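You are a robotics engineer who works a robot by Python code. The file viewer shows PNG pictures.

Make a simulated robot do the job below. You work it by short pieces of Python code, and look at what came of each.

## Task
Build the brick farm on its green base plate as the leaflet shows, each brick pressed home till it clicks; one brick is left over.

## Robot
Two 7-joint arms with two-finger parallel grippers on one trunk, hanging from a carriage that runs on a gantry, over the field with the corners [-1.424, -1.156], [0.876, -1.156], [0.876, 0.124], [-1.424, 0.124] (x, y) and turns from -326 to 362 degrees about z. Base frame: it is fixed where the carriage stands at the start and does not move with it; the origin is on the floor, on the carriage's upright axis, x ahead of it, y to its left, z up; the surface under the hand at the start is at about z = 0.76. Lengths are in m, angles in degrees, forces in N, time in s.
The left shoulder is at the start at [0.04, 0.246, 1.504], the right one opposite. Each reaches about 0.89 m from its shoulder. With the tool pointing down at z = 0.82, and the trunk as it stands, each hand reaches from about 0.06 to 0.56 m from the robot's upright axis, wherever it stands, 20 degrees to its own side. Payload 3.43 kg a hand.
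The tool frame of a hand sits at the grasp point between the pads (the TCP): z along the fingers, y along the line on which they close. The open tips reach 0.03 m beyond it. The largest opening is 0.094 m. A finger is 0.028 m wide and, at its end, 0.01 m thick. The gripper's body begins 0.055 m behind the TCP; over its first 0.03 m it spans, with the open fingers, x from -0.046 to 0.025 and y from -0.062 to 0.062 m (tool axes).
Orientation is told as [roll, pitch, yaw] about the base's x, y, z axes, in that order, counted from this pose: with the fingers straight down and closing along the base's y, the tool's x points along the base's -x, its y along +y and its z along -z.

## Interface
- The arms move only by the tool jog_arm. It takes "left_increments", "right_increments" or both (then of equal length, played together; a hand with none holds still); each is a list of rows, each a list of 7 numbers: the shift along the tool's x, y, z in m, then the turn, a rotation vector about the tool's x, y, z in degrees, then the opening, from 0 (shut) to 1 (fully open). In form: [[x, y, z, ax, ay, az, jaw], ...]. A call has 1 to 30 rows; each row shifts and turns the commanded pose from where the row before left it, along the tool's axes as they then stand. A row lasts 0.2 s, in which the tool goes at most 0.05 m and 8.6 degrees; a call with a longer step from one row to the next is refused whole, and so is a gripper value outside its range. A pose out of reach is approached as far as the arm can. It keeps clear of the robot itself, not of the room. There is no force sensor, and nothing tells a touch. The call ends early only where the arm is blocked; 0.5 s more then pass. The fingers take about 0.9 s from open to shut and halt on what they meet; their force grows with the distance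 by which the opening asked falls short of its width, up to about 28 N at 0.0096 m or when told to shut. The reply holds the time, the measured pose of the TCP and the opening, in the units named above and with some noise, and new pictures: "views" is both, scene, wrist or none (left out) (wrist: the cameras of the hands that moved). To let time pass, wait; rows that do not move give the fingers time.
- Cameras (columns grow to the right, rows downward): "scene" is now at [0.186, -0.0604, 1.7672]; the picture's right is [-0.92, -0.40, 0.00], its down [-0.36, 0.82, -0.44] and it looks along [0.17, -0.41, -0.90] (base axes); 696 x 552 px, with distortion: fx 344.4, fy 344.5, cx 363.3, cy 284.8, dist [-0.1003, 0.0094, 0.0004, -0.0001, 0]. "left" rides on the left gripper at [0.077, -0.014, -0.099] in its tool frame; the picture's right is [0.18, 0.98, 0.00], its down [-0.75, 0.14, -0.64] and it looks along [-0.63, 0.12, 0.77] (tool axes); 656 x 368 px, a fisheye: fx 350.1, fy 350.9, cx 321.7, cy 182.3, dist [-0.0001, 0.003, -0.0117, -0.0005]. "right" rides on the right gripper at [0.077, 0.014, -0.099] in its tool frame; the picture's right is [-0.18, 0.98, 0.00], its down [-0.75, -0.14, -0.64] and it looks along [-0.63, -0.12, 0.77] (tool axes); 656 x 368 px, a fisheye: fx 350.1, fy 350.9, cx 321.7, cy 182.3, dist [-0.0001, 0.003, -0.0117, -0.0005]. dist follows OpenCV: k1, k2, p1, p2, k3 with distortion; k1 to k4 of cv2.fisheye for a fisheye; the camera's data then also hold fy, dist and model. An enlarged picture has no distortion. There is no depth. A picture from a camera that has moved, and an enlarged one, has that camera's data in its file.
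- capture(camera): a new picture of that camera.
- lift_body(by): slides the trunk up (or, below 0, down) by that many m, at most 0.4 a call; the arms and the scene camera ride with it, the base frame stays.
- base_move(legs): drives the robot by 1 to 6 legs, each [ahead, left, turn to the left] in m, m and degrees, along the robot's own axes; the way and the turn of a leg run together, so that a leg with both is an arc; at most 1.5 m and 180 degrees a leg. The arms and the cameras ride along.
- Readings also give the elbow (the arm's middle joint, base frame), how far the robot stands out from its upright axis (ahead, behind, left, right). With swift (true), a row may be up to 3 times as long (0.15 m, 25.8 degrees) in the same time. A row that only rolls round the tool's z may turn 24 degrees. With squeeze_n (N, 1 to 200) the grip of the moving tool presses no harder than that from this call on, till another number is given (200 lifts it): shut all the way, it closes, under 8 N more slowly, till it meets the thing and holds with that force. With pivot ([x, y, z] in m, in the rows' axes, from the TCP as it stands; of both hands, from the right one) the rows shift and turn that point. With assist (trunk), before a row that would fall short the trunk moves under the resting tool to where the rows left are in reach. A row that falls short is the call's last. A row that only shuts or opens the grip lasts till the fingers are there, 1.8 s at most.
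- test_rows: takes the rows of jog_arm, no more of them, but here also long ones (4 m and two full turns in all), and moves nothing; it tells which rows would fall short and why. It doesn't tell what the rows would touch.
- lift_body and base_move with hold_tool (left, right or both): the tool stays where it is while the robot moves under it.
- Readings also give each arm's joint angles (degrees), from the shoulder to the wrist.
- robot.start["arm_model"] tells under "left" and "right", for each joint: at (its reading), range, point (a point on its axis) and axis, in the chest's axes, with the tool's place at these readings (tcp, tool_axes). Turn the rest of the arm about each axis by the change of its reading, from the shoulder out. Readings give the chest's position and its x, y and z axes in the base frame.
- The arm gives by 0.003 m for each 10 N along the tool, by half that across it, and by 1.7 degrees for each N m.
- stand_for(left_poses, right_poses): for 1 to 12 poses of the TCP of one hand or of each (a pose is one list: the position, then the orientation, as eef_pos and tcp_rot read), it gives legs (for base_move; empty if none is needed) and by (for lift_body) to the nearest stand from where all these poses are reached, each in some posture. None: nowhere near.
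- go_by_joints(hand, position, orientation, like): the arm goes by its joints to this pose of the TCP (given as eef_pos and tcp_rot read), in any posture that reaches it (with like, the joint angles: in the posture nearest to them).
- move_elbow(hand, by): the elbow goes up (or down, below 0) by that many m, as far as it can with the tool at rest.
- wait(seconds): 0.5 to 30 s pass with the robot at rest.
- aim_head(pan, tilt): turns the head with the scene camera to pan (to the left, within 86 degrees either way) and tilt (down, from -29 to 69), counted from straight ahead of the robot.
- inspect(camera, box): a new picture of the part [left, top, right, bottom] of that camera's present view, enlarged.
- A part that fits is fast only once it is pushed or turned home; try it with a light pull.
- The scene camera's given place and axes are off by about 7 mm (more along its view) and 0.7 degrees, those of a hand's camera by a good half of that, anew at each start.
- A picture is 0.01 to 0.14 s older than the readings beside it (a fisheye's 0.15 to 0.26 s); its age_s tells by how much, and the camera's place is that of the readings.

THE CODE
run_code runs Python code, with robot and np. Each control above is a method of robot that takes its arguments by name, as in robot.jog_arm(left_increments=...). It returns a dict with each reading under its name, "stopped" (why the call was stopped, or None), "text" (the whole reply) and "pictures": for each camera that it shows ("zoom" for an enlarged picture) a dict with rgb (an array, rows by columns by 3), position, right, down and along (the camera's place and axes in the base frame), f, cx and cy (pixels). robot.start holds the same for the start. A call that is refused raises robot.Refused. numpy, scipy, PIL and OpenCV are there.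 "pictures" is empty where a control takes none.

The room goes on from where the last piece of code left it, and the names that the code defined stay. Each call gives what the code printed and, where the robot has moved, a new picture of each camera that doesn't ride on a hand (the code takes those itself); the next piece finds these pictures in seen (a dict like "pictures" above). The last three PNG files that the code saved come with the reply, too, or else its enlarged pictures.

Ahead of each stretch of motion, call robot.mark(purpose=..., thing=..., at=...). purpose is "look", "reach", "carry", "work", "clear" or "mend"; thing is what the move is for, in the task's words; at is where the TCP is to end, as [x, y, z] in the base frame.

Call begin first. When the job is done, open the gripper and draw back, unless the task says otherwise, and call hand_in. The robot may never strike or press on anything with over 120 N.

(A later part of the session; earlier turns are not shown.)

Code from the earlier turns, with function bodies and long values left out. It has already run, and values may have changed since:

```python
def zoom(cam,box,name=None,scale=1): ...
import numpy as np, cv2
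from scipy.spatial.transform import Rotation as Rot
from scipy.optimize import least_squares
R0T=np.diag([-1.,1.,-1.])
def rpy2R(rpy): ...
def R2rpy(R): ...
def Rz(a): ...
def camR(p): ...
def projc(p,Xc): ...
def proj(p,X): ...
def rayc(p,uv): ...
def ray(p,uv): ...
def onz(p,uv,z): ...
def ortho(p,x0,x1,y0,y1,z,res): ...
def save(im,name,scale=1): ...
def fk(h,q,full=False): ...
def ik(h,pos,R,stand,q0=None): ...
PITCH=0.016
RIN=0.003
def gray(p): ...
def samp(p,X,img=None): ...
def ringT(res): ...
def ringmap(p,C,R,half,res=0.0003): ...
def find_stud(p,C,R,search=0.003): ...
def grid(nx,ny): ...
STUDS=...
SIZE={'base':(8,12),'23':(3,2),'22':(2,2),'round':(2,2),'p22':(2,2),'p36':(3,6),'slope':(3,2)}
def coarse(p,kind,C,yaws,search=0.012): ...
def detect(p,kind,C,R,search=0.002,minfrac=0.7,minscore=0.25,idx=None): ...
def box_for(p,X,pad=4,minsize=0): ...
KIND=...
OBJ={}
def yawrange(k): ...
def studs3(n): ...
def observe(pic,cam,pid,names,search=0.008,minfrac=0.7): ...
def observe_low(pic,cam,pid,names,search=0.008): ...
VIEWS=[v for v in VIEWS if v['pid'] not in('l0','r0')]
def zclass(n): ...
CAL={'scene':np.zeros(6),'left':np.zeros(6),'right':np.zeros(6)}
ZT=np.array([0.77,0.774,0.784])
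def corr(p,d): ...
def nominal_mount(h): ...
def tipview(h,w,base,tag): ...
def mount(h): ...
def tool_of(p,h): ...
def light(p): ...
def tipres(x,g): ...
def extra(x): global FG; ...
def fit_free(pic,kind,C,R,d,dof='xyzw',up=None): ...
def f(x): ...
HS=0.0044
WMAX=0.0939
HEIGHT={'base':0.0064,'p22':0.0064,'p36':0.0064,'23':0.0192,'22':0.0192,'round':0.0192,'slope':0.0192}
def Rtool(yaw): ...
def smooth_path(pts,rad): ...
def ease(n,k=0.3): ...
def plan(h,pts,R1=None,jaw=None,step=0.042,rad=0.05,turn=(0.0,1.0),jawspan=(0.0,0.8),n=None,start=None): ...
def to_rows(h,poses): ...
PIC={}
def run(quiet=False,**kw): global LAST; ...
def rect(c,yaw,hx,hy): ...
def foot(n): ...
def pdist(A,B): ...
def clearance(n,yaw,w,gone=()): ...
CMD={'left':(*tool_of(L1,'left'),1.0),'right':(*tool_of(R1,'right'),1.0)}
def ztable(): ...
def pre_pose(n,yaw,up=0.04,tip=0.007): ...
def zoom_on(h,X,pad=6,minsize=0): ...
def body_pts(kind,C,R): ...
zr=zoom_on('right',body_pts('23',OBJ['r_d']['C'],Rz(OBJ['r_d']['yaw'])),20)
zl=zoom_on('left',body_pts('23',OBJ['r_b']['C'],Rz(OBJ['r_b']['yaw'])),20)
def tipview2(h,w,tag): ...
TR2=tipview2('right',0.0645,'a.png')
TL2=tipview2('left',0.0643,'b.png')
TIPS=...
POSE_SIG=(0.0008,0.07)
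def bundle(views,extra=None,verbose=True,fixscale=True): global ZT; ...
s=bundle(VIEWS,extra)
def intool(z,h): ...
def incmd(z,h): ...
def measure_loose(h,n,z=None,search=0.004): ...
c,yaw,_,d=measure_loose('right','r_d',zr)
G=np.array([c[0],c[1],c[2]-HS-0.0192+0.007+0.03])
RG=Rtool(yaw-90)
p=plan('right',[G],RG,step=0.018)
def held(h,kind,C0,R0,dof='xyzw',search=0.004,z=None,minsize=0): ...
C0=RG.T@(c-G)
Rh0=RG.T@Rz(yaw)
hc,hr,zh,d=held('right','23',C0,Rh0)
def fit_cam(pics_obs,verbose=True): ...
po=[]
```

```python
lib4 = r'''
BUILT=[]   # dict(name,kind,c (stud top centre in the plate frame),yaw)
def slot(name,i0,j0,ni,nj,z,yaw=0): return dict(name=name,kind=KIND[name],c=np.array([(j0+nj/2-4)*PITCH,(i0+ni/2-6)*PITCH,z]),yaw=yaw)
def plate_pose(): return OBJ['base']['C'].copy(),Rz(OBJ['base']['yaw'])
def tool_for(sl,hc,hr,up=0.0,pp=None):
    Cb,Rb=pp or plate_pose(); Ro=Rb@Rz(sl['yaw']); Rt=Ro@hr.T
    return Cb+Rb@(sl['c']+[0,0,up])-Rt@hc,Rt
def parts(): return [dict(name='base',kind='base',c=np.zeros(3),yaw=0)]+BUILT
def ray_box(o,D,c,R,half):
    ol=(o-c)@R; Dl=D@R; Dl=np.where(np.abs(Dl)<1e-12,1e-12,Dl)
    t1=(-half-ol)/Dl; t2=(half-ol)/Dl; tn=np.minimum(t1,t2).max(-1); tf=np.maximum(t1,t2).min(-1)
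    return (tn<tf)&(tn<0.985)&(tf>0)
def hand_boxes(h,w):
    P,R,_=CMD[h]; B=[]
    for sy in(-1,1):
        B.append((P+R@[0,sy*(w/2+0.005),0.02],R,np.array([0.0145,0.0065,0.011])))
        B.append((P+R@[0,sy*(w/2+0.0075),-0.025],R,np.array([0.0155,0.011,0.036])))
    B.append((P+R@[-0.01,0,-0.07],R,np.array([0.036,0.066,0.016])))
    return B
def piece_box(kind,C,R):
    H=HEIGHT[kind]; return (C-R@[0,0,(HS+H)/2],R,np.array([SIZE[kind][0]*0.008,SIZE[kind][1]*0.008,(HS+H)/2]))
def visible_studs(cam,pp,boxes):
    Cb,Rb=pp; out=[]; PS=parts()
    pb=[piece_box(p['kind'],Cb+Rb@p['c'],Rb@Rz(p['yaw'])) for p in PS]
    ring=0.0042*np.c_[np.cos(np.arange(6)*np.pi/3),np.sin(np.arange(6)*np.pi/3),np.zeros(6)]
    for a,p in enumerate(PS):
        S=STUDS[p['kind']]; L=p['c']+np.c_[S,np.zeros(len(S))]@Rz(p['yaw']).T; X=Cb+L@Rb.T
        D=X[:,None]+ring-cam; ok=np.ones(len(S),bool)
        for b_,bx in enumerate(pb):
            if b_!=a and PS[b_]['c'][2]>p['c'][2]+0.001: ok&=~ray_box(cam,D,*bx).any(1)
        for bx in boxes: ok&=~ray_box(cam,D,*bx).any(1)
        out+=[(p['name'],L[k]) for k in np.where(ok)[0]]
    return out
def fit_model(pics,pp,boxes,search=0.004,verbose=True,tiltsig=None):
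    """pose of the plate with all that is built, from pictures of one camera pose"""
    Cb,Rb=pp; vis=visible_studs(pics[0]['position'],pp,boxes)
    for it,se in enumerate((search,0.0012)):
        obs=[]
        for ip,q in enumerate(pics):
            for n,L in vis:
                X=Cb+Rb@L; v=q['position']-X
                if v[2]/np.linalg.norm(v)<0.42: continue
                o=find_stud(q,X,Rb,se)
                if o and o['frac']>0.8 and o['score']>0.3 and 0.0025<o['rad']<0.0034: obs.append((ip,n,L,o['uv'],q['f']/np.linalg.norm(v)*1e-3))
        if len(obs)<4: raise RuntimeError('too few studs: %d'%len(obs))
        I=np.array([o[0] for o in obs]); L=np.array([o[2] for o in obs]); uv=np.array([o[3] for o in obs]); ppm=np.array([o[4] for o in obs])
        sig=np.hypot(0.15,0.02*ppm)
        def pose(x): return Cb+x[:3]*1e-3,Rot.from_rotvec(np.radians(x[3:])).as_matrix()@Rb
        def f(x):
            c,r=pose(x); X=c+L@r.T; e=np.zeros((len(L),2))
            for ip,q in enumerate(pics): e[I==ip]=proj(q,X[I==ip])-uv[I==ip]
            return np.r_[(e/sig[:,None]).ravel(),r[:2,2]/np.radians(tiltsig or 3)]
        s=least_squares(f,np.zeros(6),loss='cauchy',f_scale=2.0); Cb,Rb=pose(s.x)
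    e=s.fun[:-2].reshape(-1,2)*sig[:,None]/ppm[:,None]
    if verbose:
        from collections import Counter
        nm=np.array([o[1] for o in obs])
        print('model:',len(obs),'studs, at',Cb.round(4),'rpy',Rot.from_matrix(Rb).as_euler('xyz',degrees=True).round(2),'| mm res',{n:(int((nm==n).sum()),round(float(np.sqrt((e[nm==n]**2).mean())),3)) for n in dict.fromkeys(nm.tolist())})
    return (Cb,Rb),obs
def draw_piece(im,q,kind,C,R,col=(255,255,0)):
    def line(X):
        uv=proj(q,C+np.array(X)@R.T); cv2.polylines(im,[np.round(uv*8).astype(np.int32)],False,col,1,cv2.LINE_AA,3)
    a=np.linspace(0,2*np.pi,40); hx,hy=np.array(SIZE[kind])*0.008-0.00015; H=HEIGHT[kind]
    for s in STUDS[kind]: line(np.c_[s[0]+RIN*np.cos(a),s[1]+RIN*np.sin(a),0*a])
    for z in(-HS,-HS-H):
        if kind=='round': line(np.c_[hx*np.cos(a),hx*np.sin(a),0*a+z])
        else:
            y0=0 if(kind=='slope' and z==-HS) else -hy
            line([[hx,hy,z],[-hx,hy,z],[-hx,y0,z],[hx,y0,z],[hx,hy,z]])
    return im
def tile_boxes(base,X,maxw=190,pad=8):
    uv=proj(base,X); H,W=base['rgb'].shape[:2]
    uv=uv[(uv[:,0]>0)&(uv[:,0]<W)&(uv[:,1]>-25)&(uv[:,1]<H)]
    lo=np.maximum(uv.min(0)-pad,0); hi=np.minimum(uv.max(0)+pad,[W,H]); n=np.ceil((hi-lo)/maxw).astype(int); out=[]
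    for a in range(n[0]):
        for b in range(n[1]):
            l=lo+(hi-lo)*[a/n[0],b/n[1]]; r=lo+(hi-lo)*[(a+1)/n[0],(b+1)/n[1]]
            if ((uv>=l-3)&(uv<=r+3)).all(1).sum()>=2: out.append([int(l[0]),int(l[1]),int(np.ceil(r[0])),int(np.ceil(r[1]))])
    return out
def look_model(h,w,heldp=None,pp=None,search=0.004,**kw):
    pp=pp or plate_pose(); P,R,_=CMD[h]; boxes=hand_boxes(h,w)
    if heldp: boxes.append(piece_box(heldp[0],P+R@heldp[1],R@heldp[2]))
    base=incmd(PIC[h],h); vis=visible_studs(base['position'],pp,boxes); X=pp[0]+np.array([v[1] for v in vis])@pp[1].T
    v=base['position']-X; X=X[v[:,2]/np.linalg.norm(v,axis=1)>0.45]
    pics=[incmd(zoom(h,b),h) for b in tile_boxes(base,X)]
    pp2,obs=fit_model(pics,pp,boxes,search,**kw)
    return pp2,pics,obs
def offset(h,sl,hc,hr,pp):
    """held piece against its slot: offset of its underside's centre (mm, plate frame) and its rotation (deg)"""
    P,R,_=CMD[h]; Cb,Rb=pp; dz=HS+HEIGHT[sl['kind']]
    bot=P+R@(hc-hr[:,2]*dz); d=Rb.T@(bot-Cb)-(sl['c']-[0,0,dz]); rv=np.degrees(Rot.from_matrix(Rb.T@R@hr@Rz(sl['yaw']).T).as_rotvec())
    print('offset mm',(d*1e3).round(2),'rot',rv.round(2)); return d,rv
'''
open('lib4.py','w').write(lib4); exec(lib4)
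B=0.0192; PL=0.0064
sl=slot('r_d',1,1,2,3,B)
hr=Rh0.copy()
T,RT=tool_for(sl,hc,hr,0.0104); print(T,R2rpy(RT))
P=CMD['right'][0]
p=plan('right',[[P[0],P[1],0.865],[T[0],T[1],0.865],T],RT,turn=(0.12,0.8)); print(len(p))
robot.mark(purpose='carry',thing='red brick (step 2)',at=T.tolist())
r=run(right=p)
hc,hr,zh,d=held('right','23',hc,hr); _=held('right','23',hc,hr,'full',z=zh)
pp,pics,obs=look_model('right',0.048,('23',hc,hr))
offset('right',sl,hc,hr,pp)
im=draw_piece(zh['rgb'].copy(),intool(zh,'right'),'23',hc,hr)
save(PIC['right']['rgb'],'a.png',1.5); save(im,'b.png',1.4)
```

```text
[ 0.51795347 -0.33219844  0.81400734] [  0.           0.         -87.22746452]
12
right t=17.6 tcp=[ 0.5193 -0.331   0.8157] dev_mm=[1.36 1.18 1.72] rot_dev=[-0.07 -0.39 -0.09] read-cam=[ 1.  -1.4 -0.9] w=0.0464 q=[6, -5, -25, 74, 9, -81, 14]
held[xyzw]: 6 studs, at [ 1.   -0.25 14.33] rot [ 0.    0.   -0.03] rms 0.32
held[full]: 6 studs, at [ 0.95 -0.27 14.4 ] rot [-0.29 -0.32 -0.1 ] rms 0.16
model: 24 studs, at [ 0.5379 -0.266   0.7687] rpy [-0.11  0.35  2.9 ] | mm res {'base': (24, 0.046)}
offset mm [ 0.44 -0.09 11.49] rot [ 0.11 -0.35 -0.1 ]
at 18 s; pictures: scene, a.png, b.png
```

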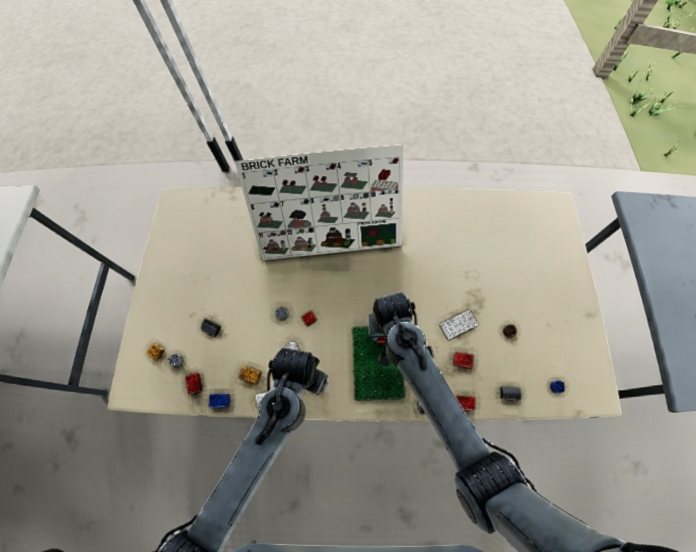

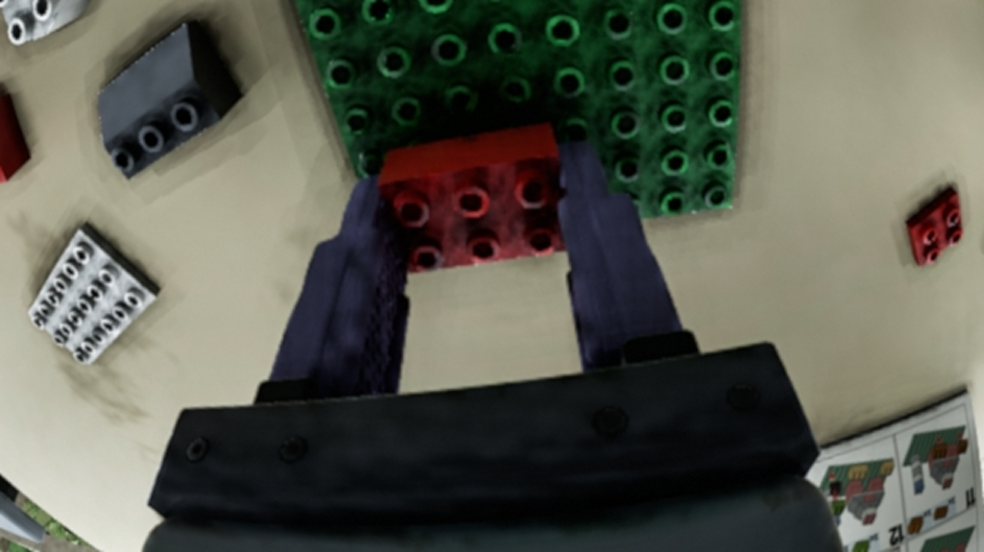

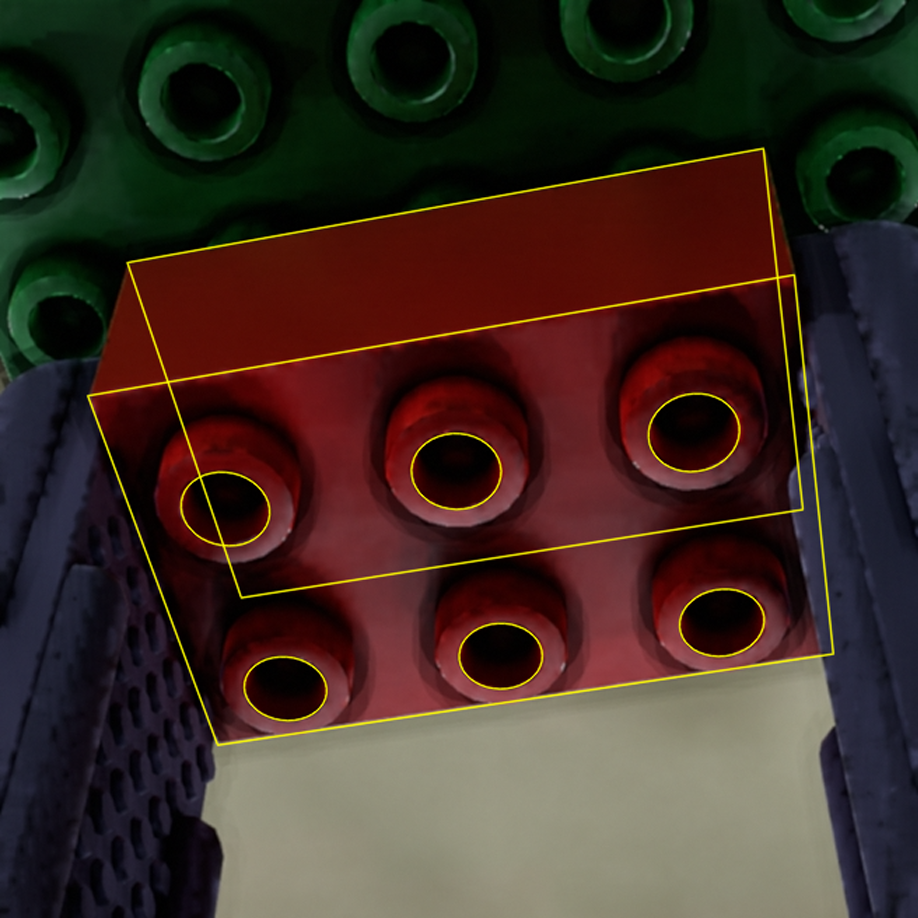

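```python
pp,pics,obs=look_model('right',0.048,('23',hc,hr))
d,rv=offset('right',sl,hc,hr,pp)
T,RT=tool_for(sl,hc,hr,0.0,pp); T1=tool_for(sl,hc,hr,0.0065,pp)[0]
p=[(T1,RT,0.0),((T1+T)/2,RT,0.0),(T,RT,0.0)]
robot.mark(purpose='work',thing='red brick (step 2)',at=T.tolist())
r=run(right=p)
hc,hr,zh,d=held('right','23',hc,hr); _=held('right','23',hc,hr,'full',z=zh)
pp1,pics,obs=look_model('right',0.048,('23',hc,hr),pp)
offset('right',sl,hc,hr,pp1)
im=draw_piece(zh['rgb'].copy(),intool(zh,'right'),'23',hc,hr)
save(zh['rgb'],'b.png',1.4)
```

```text
model: 24 studs, at [ 0.5379 -0.266   0.7687] rpy [-0.11  0.35  2.9 ] | mm res {'base': (24, 0.046)}
offset mm [ 0.44 -0.09 11.49] rot [ 0.11 -0.35 -0.1 ]
right t=18.4 tcp=[ 0.5174 -0.3314  0.8069] dev_mm=[-0.26  0.68  4.43] rot_dev=[ 0.15 -0.5  -0.04] read-cam=[ 1.7 -2.1 -0.4] w=0.0464 q=[6, -5, -25, 72, 9, -79, 14]
held[xyzw]: 6 studs, at [ 0.97 -0.27 14.38] rot [ 0.    0.   -0.01] rms 0.38
held[full]: 6 studs, at [ 0.93 -0.28 14.45] rot [-0.36 -0.38 -0.12] rms 0.21
model: 23 studs, at [ 0.5389 -0.2653  0.765 ] rpy [-0.1   0.24  3.01] | mm res {'base': (23, 0.048)}
offset mm [-1.15 -0.61  3.68] rot [-0.    0.11 -0.11]
at 18 s; pictures: scene, b.png
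```

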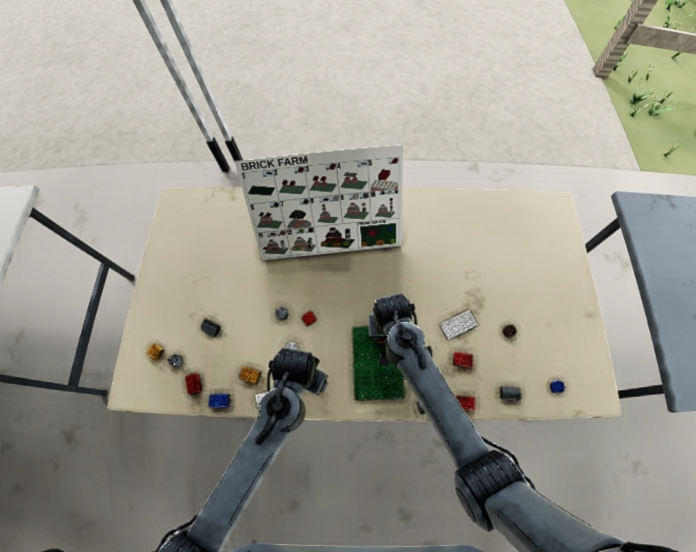

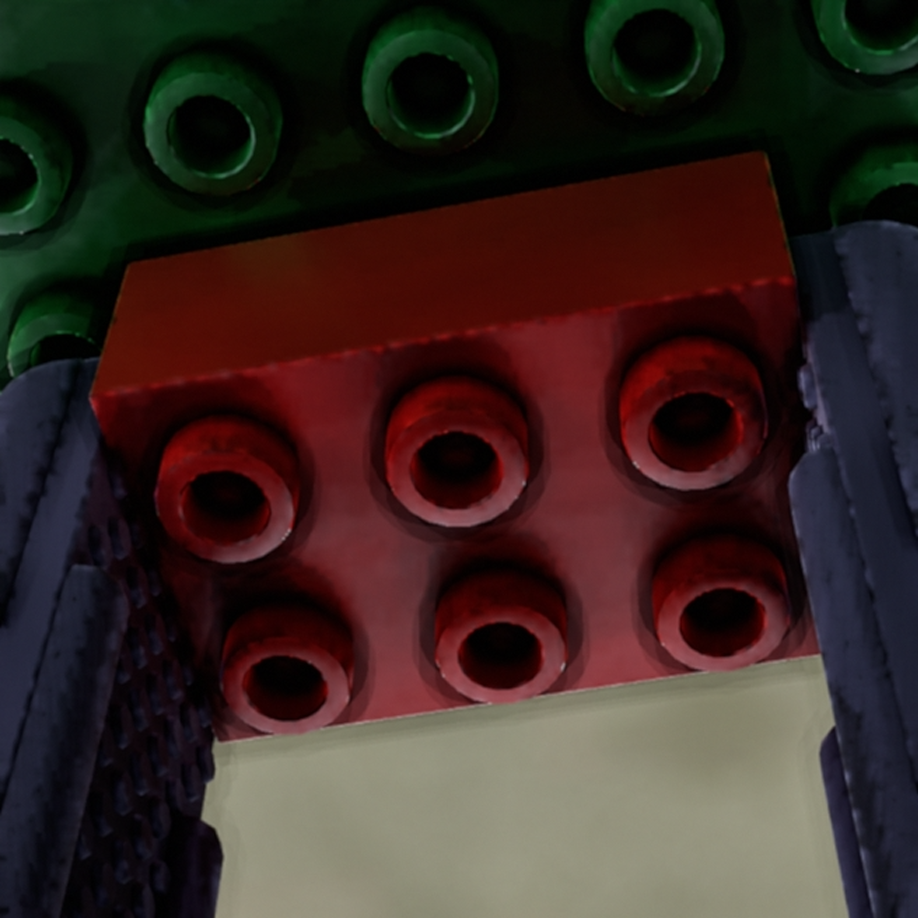

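```python
d,rv=offset('right',sl,hc,hr,pp1)
P,R,_=CMD['right']; T=P+pp1[1]@[-d[0],-d[1],0]+[0,0,0.0036]
robot.mark(purpose='work',thing='red brick (step 2)',at=T.tolist())
r=run(right=[(P+[0,0,0.0036],R,0.0),(T,R,0.0)])
hc,hr,zh,_=held('right','23',hc,hr)
pp2,pics,obs=look_model('right',0.048,('23',hc,hr),pp)
d,rv=offset('right',sl,hc,hr,pp2)
save(zh['rgb'],'b.png',1.0)
```

```text
offset mm [-1.15 -0.61  3.68] rot [-0.    0.11 -0.11]
right t=19.1 tcp=[ 0.518  -0.332   0.8073] dev_mm=[-0.75 -0.65  1.14] rot_dev=[-0.02 -0.07 -0.2 ] read-cam=[ 1.4  0.  -1.1] w=0.0464 q=[6, -5, -26, 72, 10, -79, 14]
held[xyzw]: 6 studs, at [ 0.97 -0.27 14.38] rot [ 0.  0. -0.] rms 0.41
model: 23 studs, at [ 0.539  -0.2655  0.7688] rpy [-0.06  0.09  3.09] | mm res {'base': (23, 0.05)}
offset mm [-0.26  0.15  3.66] rot [-0.05  0.26 -0.18]
at 19 s; pictures: scene, b.png
```

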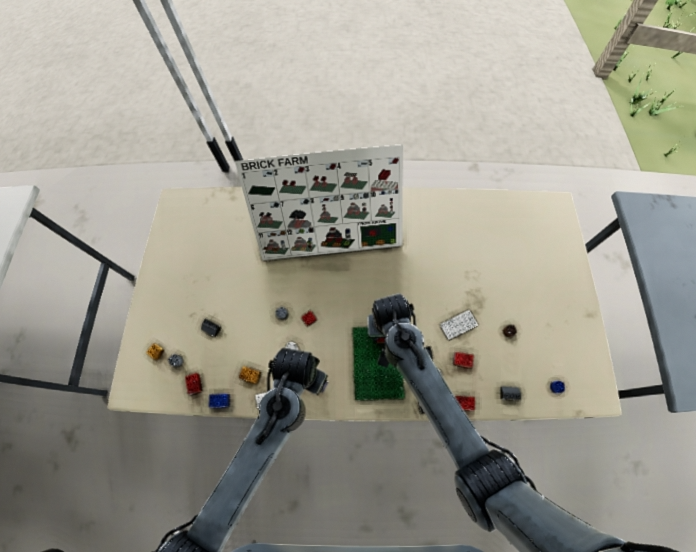

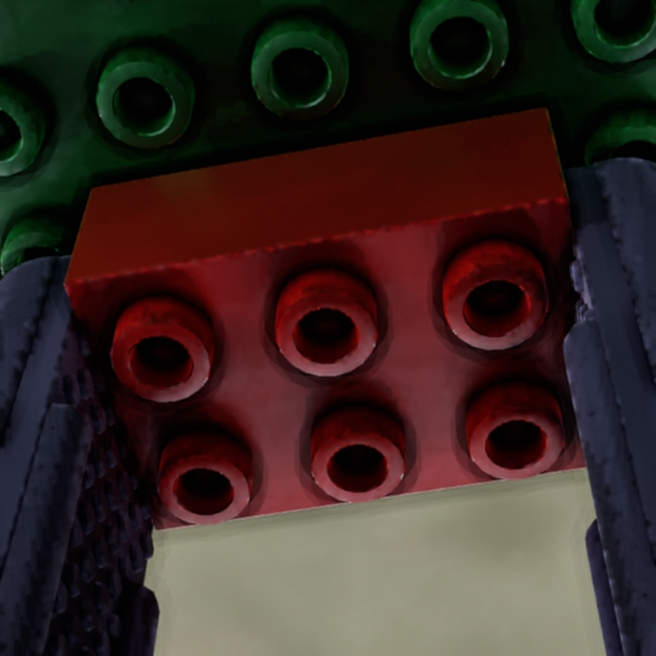

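```python
P,R,_=CMD['right']; T=P+pp2[1]@[-d[0],-d[1],0]+[0,0,-0.0057]
robot.mark(purpose='work',thing='red brick (step 2)',at=T.tolist())
r=run(right=[((P+T)/2,R,0.0),(T,R,0.0)])
hc,hr,zh,_=held('right','23',hc,hr)
pp3,pics,obs=look_model('right',0.048,('23',hc,hr),(pp2[0]-[0,0,0.003],pp2[1]))
d,rv=offset('right',sl,hc,hr,pp3)
save(zh['rgb'],'b.png',1.0); print(r['text'])
```

```text
right t=19.9 tcp=[ 0.5194 -0.3324  0.8055] dev_mm=[ 0.38 -0.89  5.04] rot_dev=[ 0.34 -0.12 -0.2 ] read-cam=[-0.1  0.4 -1.2] w=0.0464 q=[7, -5, -25, 71, 9, -79, 14]
held[xyzw]: 6 studs, at [ 0.99 -0.26 14.34] rot [ 0.    0.   -0.02] rms 0.36
model: 23 studs, at [ 0.5393 -0.265   0.7642] rpy [-0.36  0.17  2.91] | mm res {'base': (23, 0.04)}
offset mm [-0.06 -0.51  2.16] rot [0.25 0.18 0.01]
time_s: 19.9
left_eef_pos: [0.7095, -0.2118, 0.8324]
left_tcp_rot: [0.0, -0.2, -115.5]
left_width: 0.0643
left_joint angles: [-15.4, 5.5, -25.5, 100.6, 17.0, -83.9, -16.9]
left_elbow: [0.8432, 0.1174, 1.0906]
right_eef_pos: [0.5193, -0.332, 0.8043]
right_tcp_rot: [-0.3, 0.1, -87.4]
right_width: 0.0464
right_joint angles: [6.6, -4.9, -25.4, 71.1, 9.4, -79.3, 14.3]
right_elbow: [0.3747, -0.0179, 1.0964]
right joints allow a turn about the tool's z of: [40.0, -340.0]
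trunk travel left (down, up): [-0.658, 0.123]
robot x, y, heading: [0.5797, 0.0942, -89.7]
stands out: [0.472, 0.094, 0.33, 0.308]
chest position: [0.5791, 0.0913, 1.4246]
chest axes: [[0.007, -1.0, 0.0], [1.0, 0.007, -0.0003], [0.0003, 0.0, 1.0]]
head pan, tilt: [-0.1, 68.8]
at 20 s; pictures: scene, b.png
```

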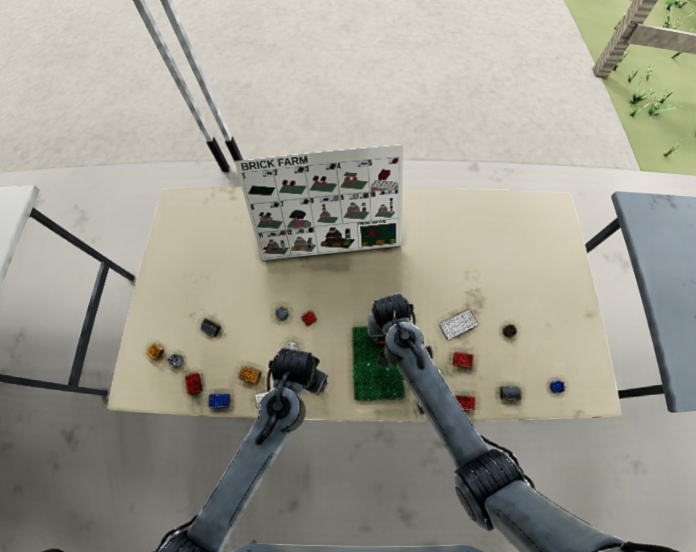

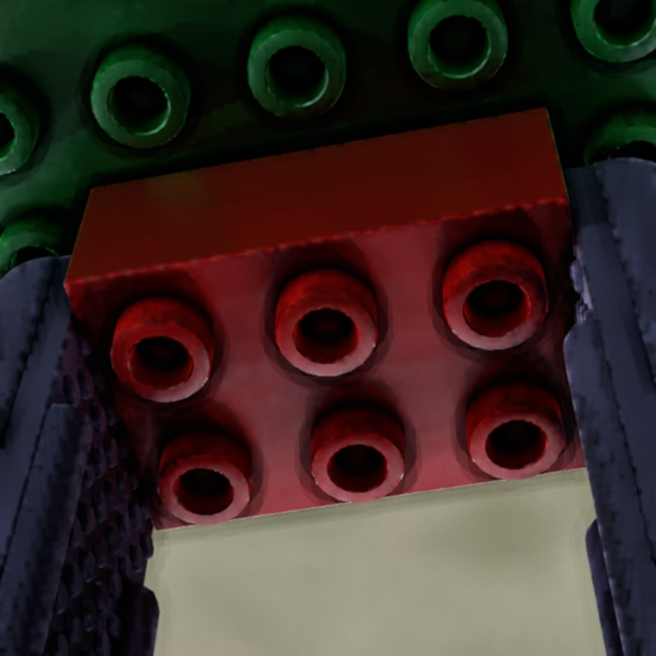

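```python
P,R,_=CMD['right']; T=P+[0,0,-0.005]
r=run(right=[((P+T)/2,R,0.0),(T,R,0.0)])
hc,hr,zh,_=held('right','23',hc,hr)
pp4,pics,obs=look_model('right',0.048,('23',hc,hr),(pp3[0]-[0,0,0.003],pp3[1]))
d,rv=offset('right',sl,hc,hr,pp4)
save(zh['rgb'],'b.png',1.0)
```

```text
right t=20.5 tcp=[ 0.5187 -0.332   0.8025] dev_mm=[-0.36 -0.46  7.07] rot_dev=[ 0.3  -0.26 -0.18] read-cam=[ 0.9 -1.6  0.9] w=0.0464 q=[7, -5, -25, 70, 9, -79, 14]
held[xyzw]: 6 studs, at [ 0.96 -0.27 14.36] rot [0.   0.   0.07] rms 0.42
model: 23 studs, at [ 0.5393 -0.265   0.7621] rpy [-0.21  0.19  2.9 ] | mm res {'base': (23, 0.043)}
offset mm [-0.07 -0.55 -0.52] rot [ 0.1   0.16 -0.05]
at 21 s; pictures: scene, b.png
```

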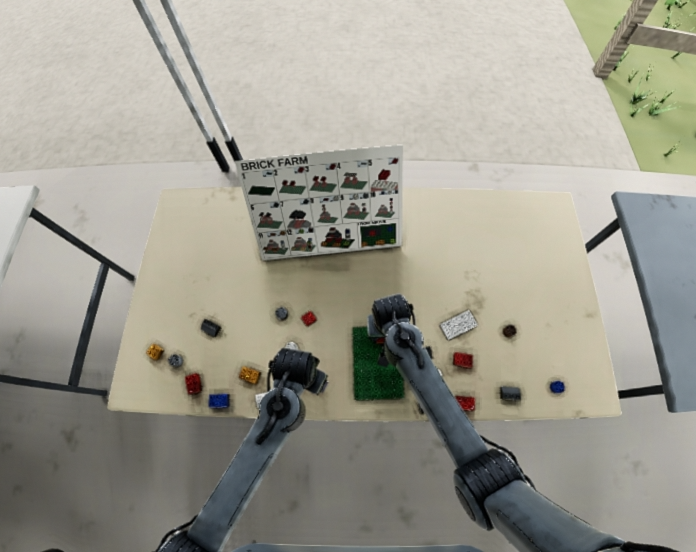

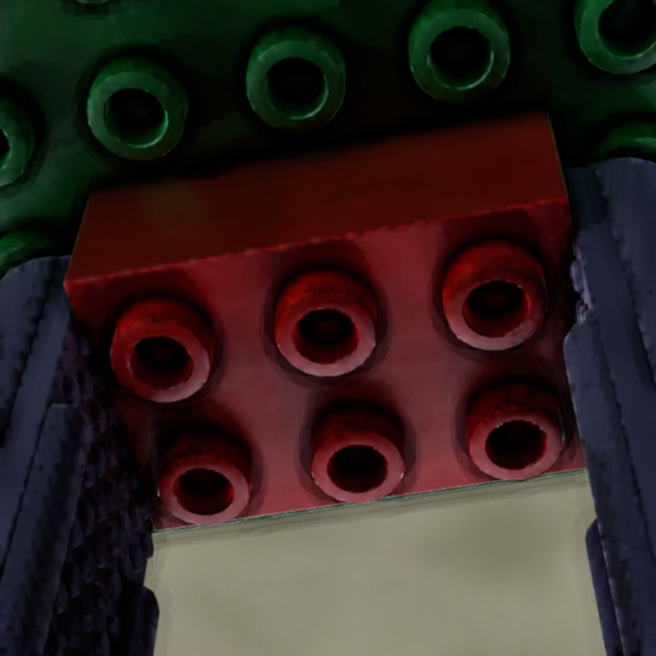

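```python
P,R,_=CMD['right']; T=P+[0,0,-0.003]
r=run(right=[(T,R,0.0)])
hc,hr,zh,_=held('right','23',hc,hr)
pp5,pics,obs=look_model('right',0.048,('23',hc,hr),(pp4[0]-[0,0,0.003],pp4[1]))
d,rv=offset('right',sl,hc,hr,pp5)
zfree=pp[0][2]-pp5[0][2]; print('deflection',zfree)
P,R,_=CMD['right']; T=P+[0,0,zfree+0.0015]
r=run(right=[((P+T)/2,R,0.0),(T,R,0.0)])
hc,hr,zh,_=held('right','23',hc,hr)
pp6,pics,obs=look_model('right',0.048,('23',hc,hr),pp)
d,rv=offset('right',sl,hc,hr,pp6)
save(zh['rgb'],'b.png',1.0)
zl=zoom('left',[10,70,180,240]); save(zl['rgb'],'a.png',1.4)
```

```text
right t=21.0 tcp=[ 0.5188 -0.3322  0.8025] dev_mm=[-0.26 -0.66 10.08] rot_dev=[ 0.3  -0.21 -0.19] read-cam=[ 0.9 -1.6  0.9] w=0.0464 q=[7, -5, -25, 70, 9, -79, 14]
held[xyzw]: 6 studs, at [ 0.93 -0.27 14.4 ] rot [ 0.    0.   -0.01] rms 0.45
model: 23 studs, at [ 0.5393 -0.265   0.7591] rpy [-0.25  0.21  2.9 ] | mm res {'base': (23, 0.043)}
offset mm [-0.09 -0.57 -0.63] rot [ 0.14  0.14 -0.04]
deflection 0.00964892560911279
right t=21.7 tcp=[ 0.52   -0.3299  0.8041] dev_mm=[0.95 1.67 0.58] rot_dev=[-0.03 -0.17 -0.21] read-cam=[ 0.3 -1.5 -1. ] w=0.0464 q=[6, -5, -26, 71, 10, -79, 14]
held[xyzw]: 6 studs, at [ 0.98 -0.27 14.32] rot [ 0.    0.   -0.04] rms 0.42
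model: 21 studs, at [ 0.5393 -0.265   0.7703] rpy [-0.15  0.14  2.92] | mm res {'base': (21, 0.05)}
offset mm [-0.09 -0.53 -0.52] rot [ 0.04  0.21 -0.02]
at 22 s; pictures: scene, b.png, a.png
```

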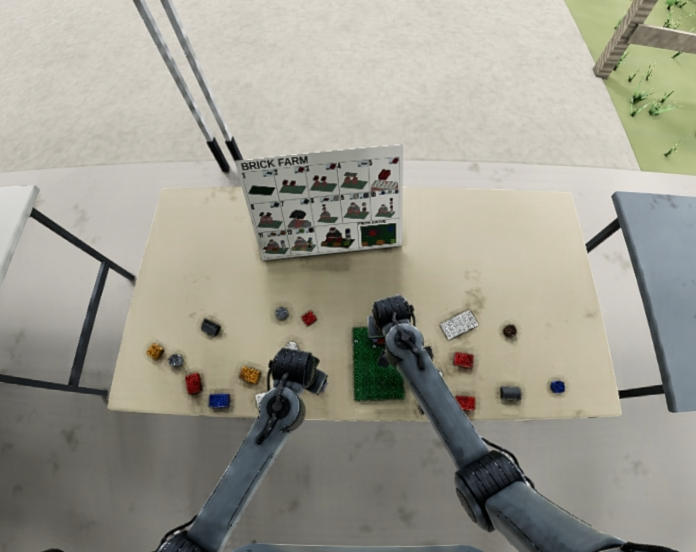

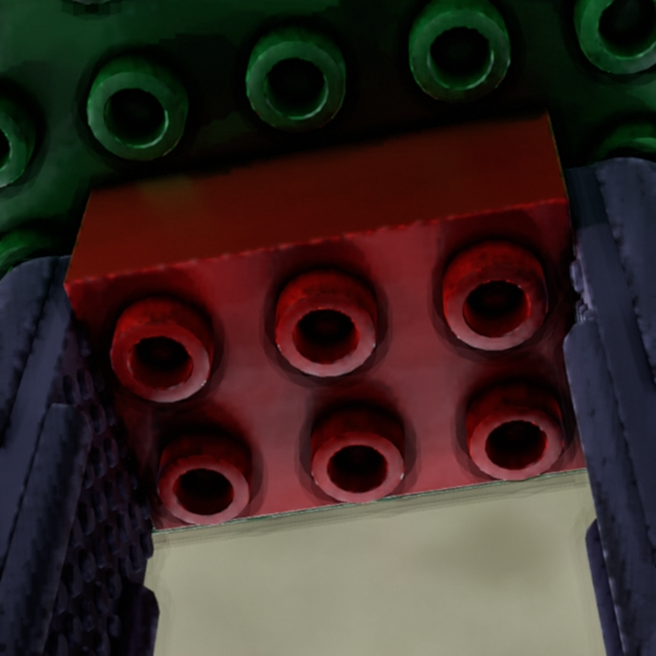

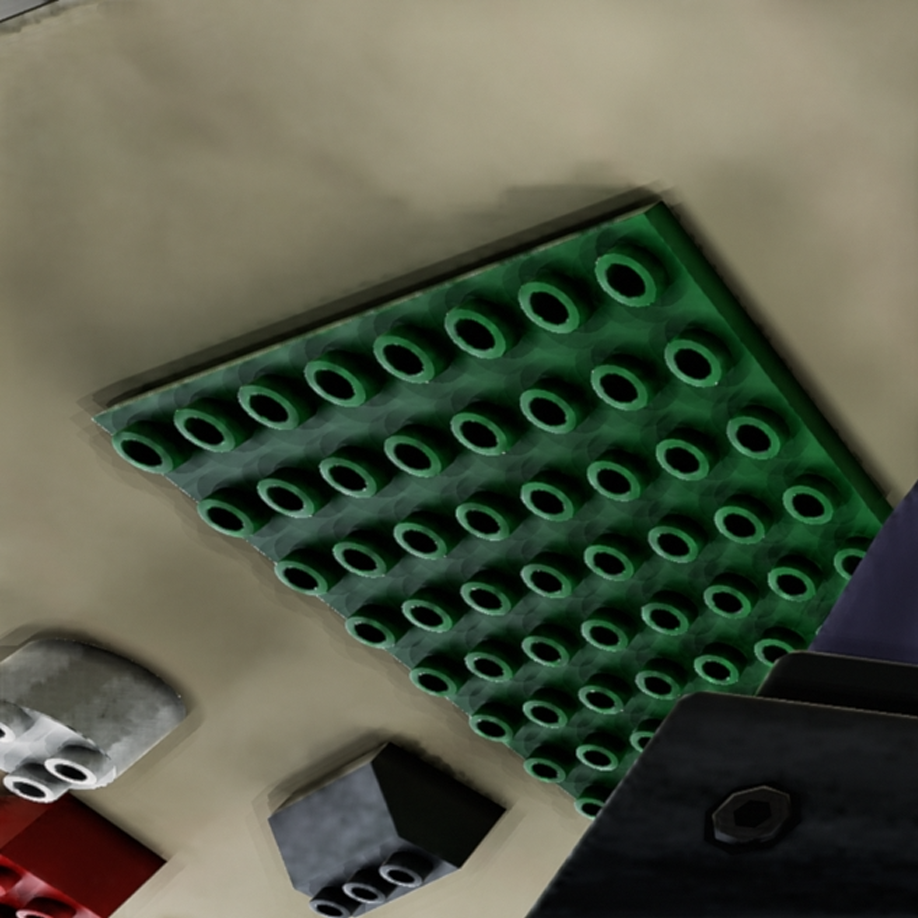

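```python
v=[v for v in VIEWS if v['pid']=='l2' and v['obs'] and v['obs'][0][0]=='base'][0]
for nm,z in(('before',v['pic']),('now',zl)):
    q=incmd(z,'left'); o=OBJ['base']; d_=detect(q,'base',o['C'],Rz(o['yaw']),0.005)
    c,r_,e=fit_free(q,'base',o['C'],Rz(o['yaw']),d_,'full'); print(nm,len(d_),c.round(5),Rot.from_matrix(r_).as_euler('xyz',degrees=True).round(2),e)
print(measure_loose('left','r_b')[:2])
```

```text
before 46 [ 0.53861 -0.26608  0.77054] [ 0.07 -0.02  2.66] 0.09885228351613876
now 46 [ 0.54005 -0.26389  0.77059] [0.04 0.01 2.51] 0.12651547567742819
r_b: 6 studs, off [ 0.67 -0.08  0.45] dyaw -0.19 rms 0.23
(array([ 0.71043938, -0.21098724,  0.78332317]), np.float64(-25.91215836543126))
at 22 s; pictures: 098_zoom.png
```

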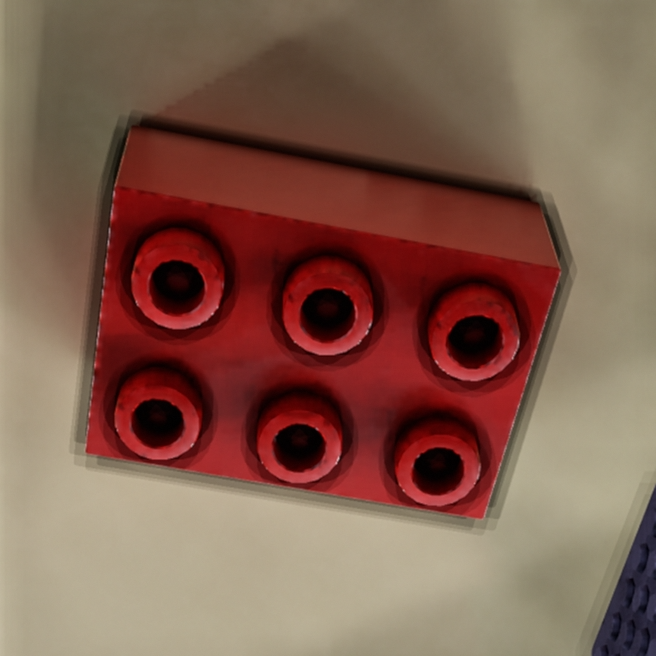

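```python
P,R,_=CMD['right']; T=P+[0,0,0.002]
robot.mark(purpose='work',thing='red brick (step 2), light pull',at=T.tolist())
r=run(right=[(T,R,0.0)])
hc,hr,zh,_=held('right','23',hc,hr)
pp7,pics,obs=look_model('right',0.048,('23',hc,hr),pp6)
d,rv=offset('right',sl,hc,hr,pp7)
def plate_from_left():
    z=zoom('left',[10,70,180,240]); q=incmd(z,'left'); o=OBJ['base']; d_=detect(q,'base',o['C'],Rz(o['yaw']),0.006)
    c,r_,e=fit_free(q,'base',o['C'],Rz(o['yaw']),d_,'full'); print('left cam',len(d_),c.round(5),Rot.from_matrix(r_).as_euler('xyz',degrees=True).round(2),e)
plate_from_left()
save(zh['rgb'],'b.png',0.6)
```

```text
right t=22.5 tcp=[ 0.5195 -0.3306  0.807 ] dev_mm=[0.42 0.91 1.43] rot_dev=[ 0.   -0.21 -0.13] read-cam=[ 0.9 -1.4 -2.8] w=0.0464 q=[6, -5, -26, 72, 10, -79, 14]
held[xyzw]: 6 studs, at [ 0.97 -0.26 14.34] rot [ 0.  0. -0.] rms 0.46
model: 23 studs, at [ 0.5393 -0.265   0.7723] rpy [-0.17  0.19  2.92] | mm res {'base': (23, 0.048)}
offset mm [-0.09 -0.52 -0.54] rot [ 0.06  0.16 -0.02]
left cam 46 [ 0.53983 -0.26487  0.7728 ] [0.05 0.02 2.52] 0.11666040638378819
at 22 s; pictures: scene, b.png
```

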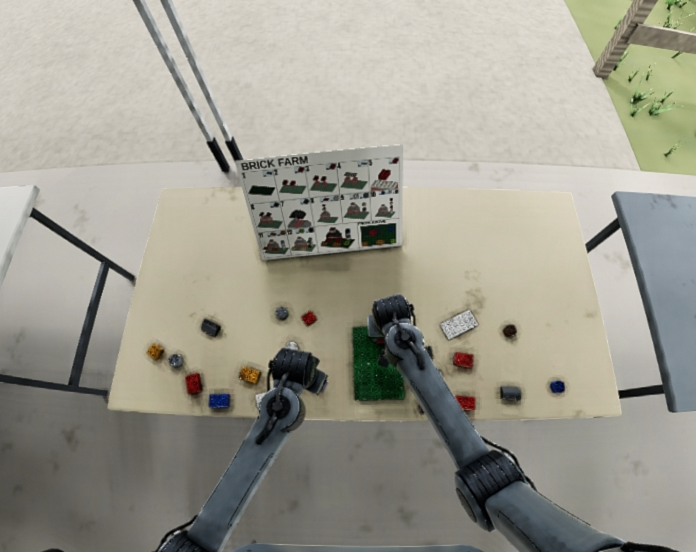

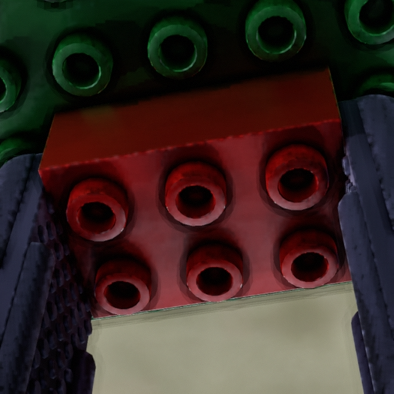

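```python
lib5 = r'''
GONE=set(); HOLD={}
def top_z():
    return ZT[0]+max([0]+[p['c'][2] for p in BUILT])
def set_down_open(h,thing,down,wopen,shift=(0,0)):
    P,R,_=CMD[h]; T=P+[shift[0],shift[1],-down]
    robot.mark(purpose='clear',thing=thing,at=T.tolist())
    rows=[(T,R,0.0)] if down or np.any(shift) else []
    return run(**{h:rows+[(T,R,wopen/WMAX)]})
def go_pre(h,n,yaw,thing,wopen,zsafe,up=0.04,tip=0.007,R=None,first=None,via=None):
    P=CMD[h][0]; T,RT=pre_pose(n,yaw,up,tip)
    if R is not None: RT=R; T=T+[0,0,0.03]-R[:,2]*-0.03*-1+0 if False else T
    pts=[np.array([P[0],P[1],zsafe]) if first is None else first]+(via or [])+[np.array([T[0],T[1],max(T[2]+0.025,min(zsafe,T[2]+0.06))]),T]
    L=sum(np.linalg.norm(b-a) for a,b in zip([P]+pts[:-1],pts)); u0=min(0.5,0.035/L)
    p=plan(h,pts,RT,wopen/WMAX,turn=(u0,0.9),jawspan=(u0,0.8),rad=0.04)
    robot.mark(purpose='reach',thing=thing,at=T.tolist())
    return run(**{h:p+[p[-1]]})
def grasp(h,n,thing,dyaw=-90,tip=0.007,shift=(0,0),oyaw=0,tilt=0):
    """dyaw: hand yaw against the piece's; oyaw: relabels the piece's axes; shift in the piece's axes"""
    k=KIND[n]; c,yaw,z,d=measure_loose(h,n)
    RG=Rtool(yaw+dyaw)@Rot.from_euler('y',tilt,degrees=True).as_matrix()
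    tipc=c+Rz(yaw)@[shift[0],shift[1],0]+[0,0,-HS-HEIGHT[k]+tip+0.014*abs(np.sin(np.radians(tilt)))]
    G=tipc-0.03*RG[:,2]
    p=plan(h,[G],RG,step=0.018); p+=[p[-1],(G,RG,0.0)]
    robot.mark(purpose='reach',thing=thing,at=G.tolist())
    r=run(**{h:p})
    hc0=RG.T@(c-G); hr0=RG.T@Rz(yaw+oyaw); print('expected',(hc0*1e3).round(2))
    hc,hr,zh,d=held(h,k,hc0,hr0)
    HOLD[h]=dict(n=n,k=k,hc=hc,hr=hr,hc0=hc0,hr0=hr0,w=r[h+'_width'],thing=thing); GONE.add(n)
    return zh
def sense(h,sl,pp,**kw):
    H=HOLD[h]; hc,hr,zh,_=held(h,H['k'],H['hc'],H['hr'],search=0.003)
    H['hc'],H['hr'],H['z']=hc,hr,zh
    pp2,pics,obs=look_model(h,H['w'],(H['k'],hc,hr),pp,**kw); H['pp']=pp2; H['pics']=pics
    d,rv=offset(h,sl,hc,hr,pp2); H['d'],H['rv']=d,rv
    return d,rv
def carry(h,sl,zsafe,up=0.008,via=None):
    H=HOLD[h]; T,RT=tool_for(sl,H['hc'],H['hr'],up); P=CMD[h][0]
    zs=max(zsafe,T[2]+0.03)
    pts=[np.array([P[0],P[1],max(P[2]+0.055,min(zs,P[2]+0.08))])]+(via or [])+[np.array([T[0],T[1],zs]),T+[0,0,0.004]]
    L=sum(np.linalg.norm(b-a) for a,b in zip([P]+pts[:-1],pts))
    p=plan(h,pts,RT,turn=(min(0.3,0.04/L),0.8),rad=0.04); p+=[(T,RT,0.0)]*3
    robot.mark(purpose='carry',thing=H['thing'],at=T.tolist())
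    run(**{h:p}); H['sl']=sl
    out=sense(h,sl,plate_pose(),search=0.005); H['zfree']=H['pp'][0][2]; return out
def touch(h,z=0.0032,rot=True):
    H=HOLD[h]; sl=H['sl']; pp=H['pp']; P,R,_=CMD[h]
    T,RT=tool_for(sl,H['hc'],H['hr'],z,pp)
    rv=Rot.from_matrix(RT@R.T).as_rotvec()
    if np.degrees(np.linalg.norm(rv[:2]))<0.5:   # leave a small tilt alone
        RT=Rot.from_rotvec([0,0,rv[2]]).as_matrix()@R; dz=HS+HEIGHT[H['k']]
        T=pp[0]+pp[1]@(sl['c']+[0,0,z-dz])-RT@(H['hc']-H['hr'][:,2]*dz)
    robot.mark(purpose='work',thing=H['thing'],at=T.tolist())
    M=T.copy(); M[2]=max(T[2],P[2]-0.001) if P[2]>T[2] else T[2]
    run(**{h:[(M,RT,0.0),(T,RT,0.0)]})
    return sense(h,sl,pp)
def press(h,depth=0.0095,fix=True):
    H=HOLD[h]; sl=H['sl']; pp=H['pp']; P,R,_=CMD[h]; d=H['d']
    T=P+(pp[1]@[-d[0],-d[1],0] if fix else 0)-[0,0,d[2]+depth-(ZT[0]-pp[0][2])*0]
    T[2]=H['zfree']+sl['c'][2]-(R@H['hc'])[2]-depth
    robot.mark(purpose='work',thing=H['thing'],at=T.tolist())
    n=int(np.ceil((P[2]-T[2])/0.0035)); run(**{h:[(np.r_[T[:2],P[2]+(T[2]-P[2])*(i+1)/n],R,0.0) for i in range(n)]})
    g=(pp[0].copy(),pp[1]); g[0][2]=H['zfree']-depth
    return sense(h,sl,g,search=0.005)
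def pull(h,lift=0.0015):
    H=HOLD[h]; sl=H['sl']; pp=H['pp']; P,R,_=CMD[h]
    up=ZT[0]+0.0003-pp[0][2]+lift; T=P+[0,0,up]
    robot.mark(purpose='work',thing=H['thing']+', light pull',at=T.tolist())
    run(**{h:[(P+[0,0,up*0.6],R,0.0),(T,R,0.0)]}); H['lift']=lift
    return sense(h,sl,(pp[0]+[0,0,up],pp[1]))
def release(h,wopen,down=None,shift=(0,0)):
    H=HOLD[h]; down=H.get('lift',0)+0.0008 if down is None else down
    set_down_open(h,H['thing'],down,wopen,shift); BUILT.append(H['sl'])
    pp,pics,obs=look_model(h,wopen,None,(H['pp'][0]-[0,0,down],H['pp'][1]))
    OBJ['base']=dict(C=np.r_[pp[0][:2],ZT[0]],yaw=float(Rot.from_matrix(pp[1]).as_euler('xyz',degrees=True)[2]))
    print('plate',OBJ['base']); return pp,pics,obs
'''
open('lib5.py','w').write(lib5); exec(lib5)
GONE.add('r_d'); HOLD['right']=dict(n='r_d',k='23',hc=hc,hr=hr,w=0.0464,thing='red brick (step 2)',sl=sl,pp=pp7,lift=0.002)
pp,pics,obs=release('right',0.062)
plate_from_left()
print(clearance('r_c',OBJ['r_c']['yaw']-90,0.062,GONE))
go_pre('right','r_c',OBJ['r_c']['yaw']-90,'red brick (step 3)',0.062,0.865)
```

```text
right t=23.4 tcp=[ 0.5188 -0.3306  0.803 ] dev_mm=[-0.29  0.89  0.19] rot_dev=[-0.02 -0.07  0.32] read-cam=[ 0.7 -2.1  0.7] w=0.0624 q=[6, -5, -26, 71, 9, -79, 14]
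model: 29 studs, at [ 0.5393 -0.265   0.7689] rpy [0.04 0.21 2.9 ] | mm res {'base': (23, 0.058), 'r_d': (6, 0.076)}
plate {'C': array([ 0.53932567, -0.26495129,  0.7700737 ]), 'yaw': 2.9032016837499195}
left cam 46 [ 0.53932 -0.26475  0.77014] [ 0.18 -0.01  3.04] 0.11050696360628648
(28.3, 'w_b')
right t=25.7 tcp=[ 0.3115 -0.2732  0.8348] dev_mm=[-0.04 -2.45 -1.52] rot_dev=[ 0.3  -0.13 -0.07] read-cam=[2.2 0.3 0.5] w=0.0624 q=[-11, -1, 3, 96, 6, -86, 0]
at 26 s; pictures: scene, 106_zoom.png, 107_zoom.png, 108_zoom.png
```

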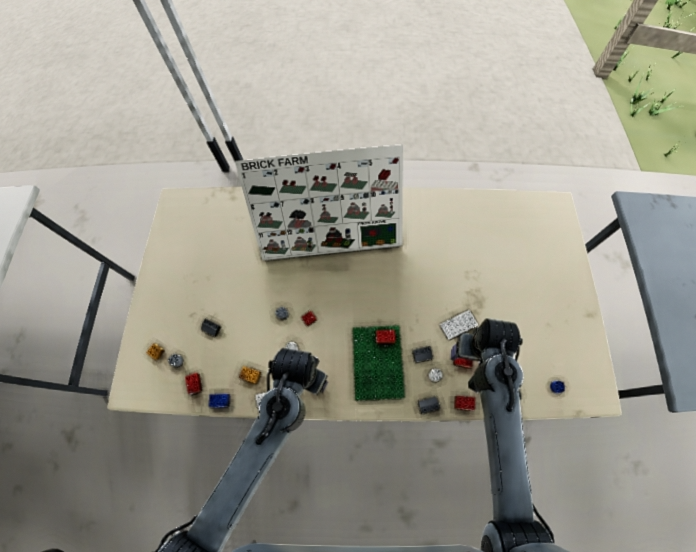

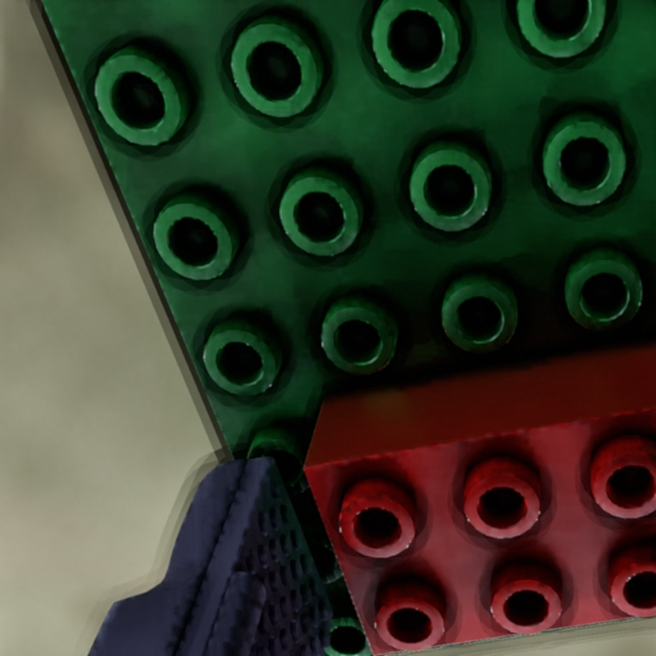

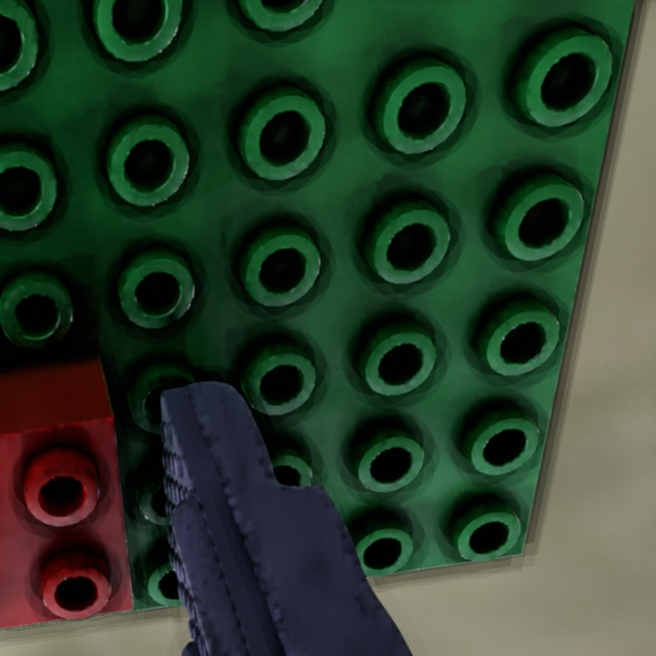

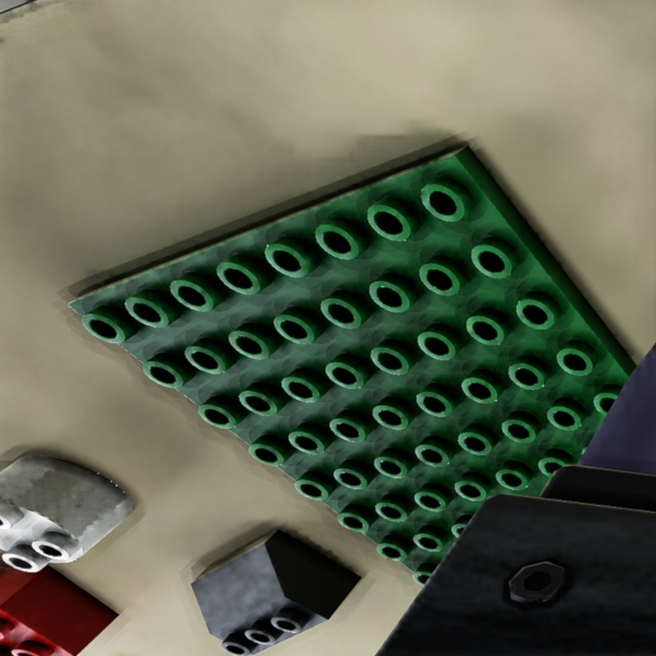

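```python
def scene_check(tag='a.png',names=None,scale=1.4):
    S=corr(robot.capture(camera='scene')['pictures']['scene'],CAL['scene']); pp=plate_pose()
    X=np.vstack([body_pts(p['kind'],pp[0]+pp[1]@p['c'],pp[1]@Rz(p['yaw'])) for p in parts()])
    z=zoom('scene',box_for(S,X,3)); q=corr(z,CAL['scene'])
    keep=BUILT[:]; 
    pp2,obs=fit_model([q],pp,[],0.005,tiltsig=0.15)
    for n in dict.fromkeys(o[1] for o in obs):
        oo=[o for o in obs if o[1]==n]; X=pp2[0]+np.array([o[2] for o in oo])@pp2[1].T
        Y=np.array([onz(q,o[3],x[2]) for o,x in zip(oo,X)]); print(' ',n,len(oo),((Y-X).mean(0)@pp2[1]*1e3).round(2)[:2])
    if tag: save(z['rgb'],tag,scale)
    return pp2
scene_check()
zh=grasp('left','r_b','red brick (step 2)')
save(zh['rgb'],'b.png',0.8)
```

```text
model: 91 studs, at [ 0.5384 -0.2651  0.7706] rpy [ 0.19 -0.02  3.2 ] | mm res {'base': (85, 0.052), 'r_d': (6, 0.04)}
  base 85 [-0. -0.]
  r_d 6 [-0.02  0.02]
r_b: 6 studs, off [0.36 0.3  0.73] dyaw -0.18 rms 0.17
left t=27.8 tcp=[ 0.7094 -0.2104  0.7972] dev_mm=[-0.68  0.18  0.24] rot_dev=[-0.01  0.08  0.08] read-cam=[ 0.9 -0.6 -1.1] w=0.0467 q=[-15, 3, -23, 93, 15, -78, -18]
expected [ 0.   0.  13.4]
held[xyzw]: 5 studs, at [ 0.04  0.08 14.05] rot [0.   0.   0.03] rms 0.21
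at 28 s; pictures: scene, a.png, b.png
```

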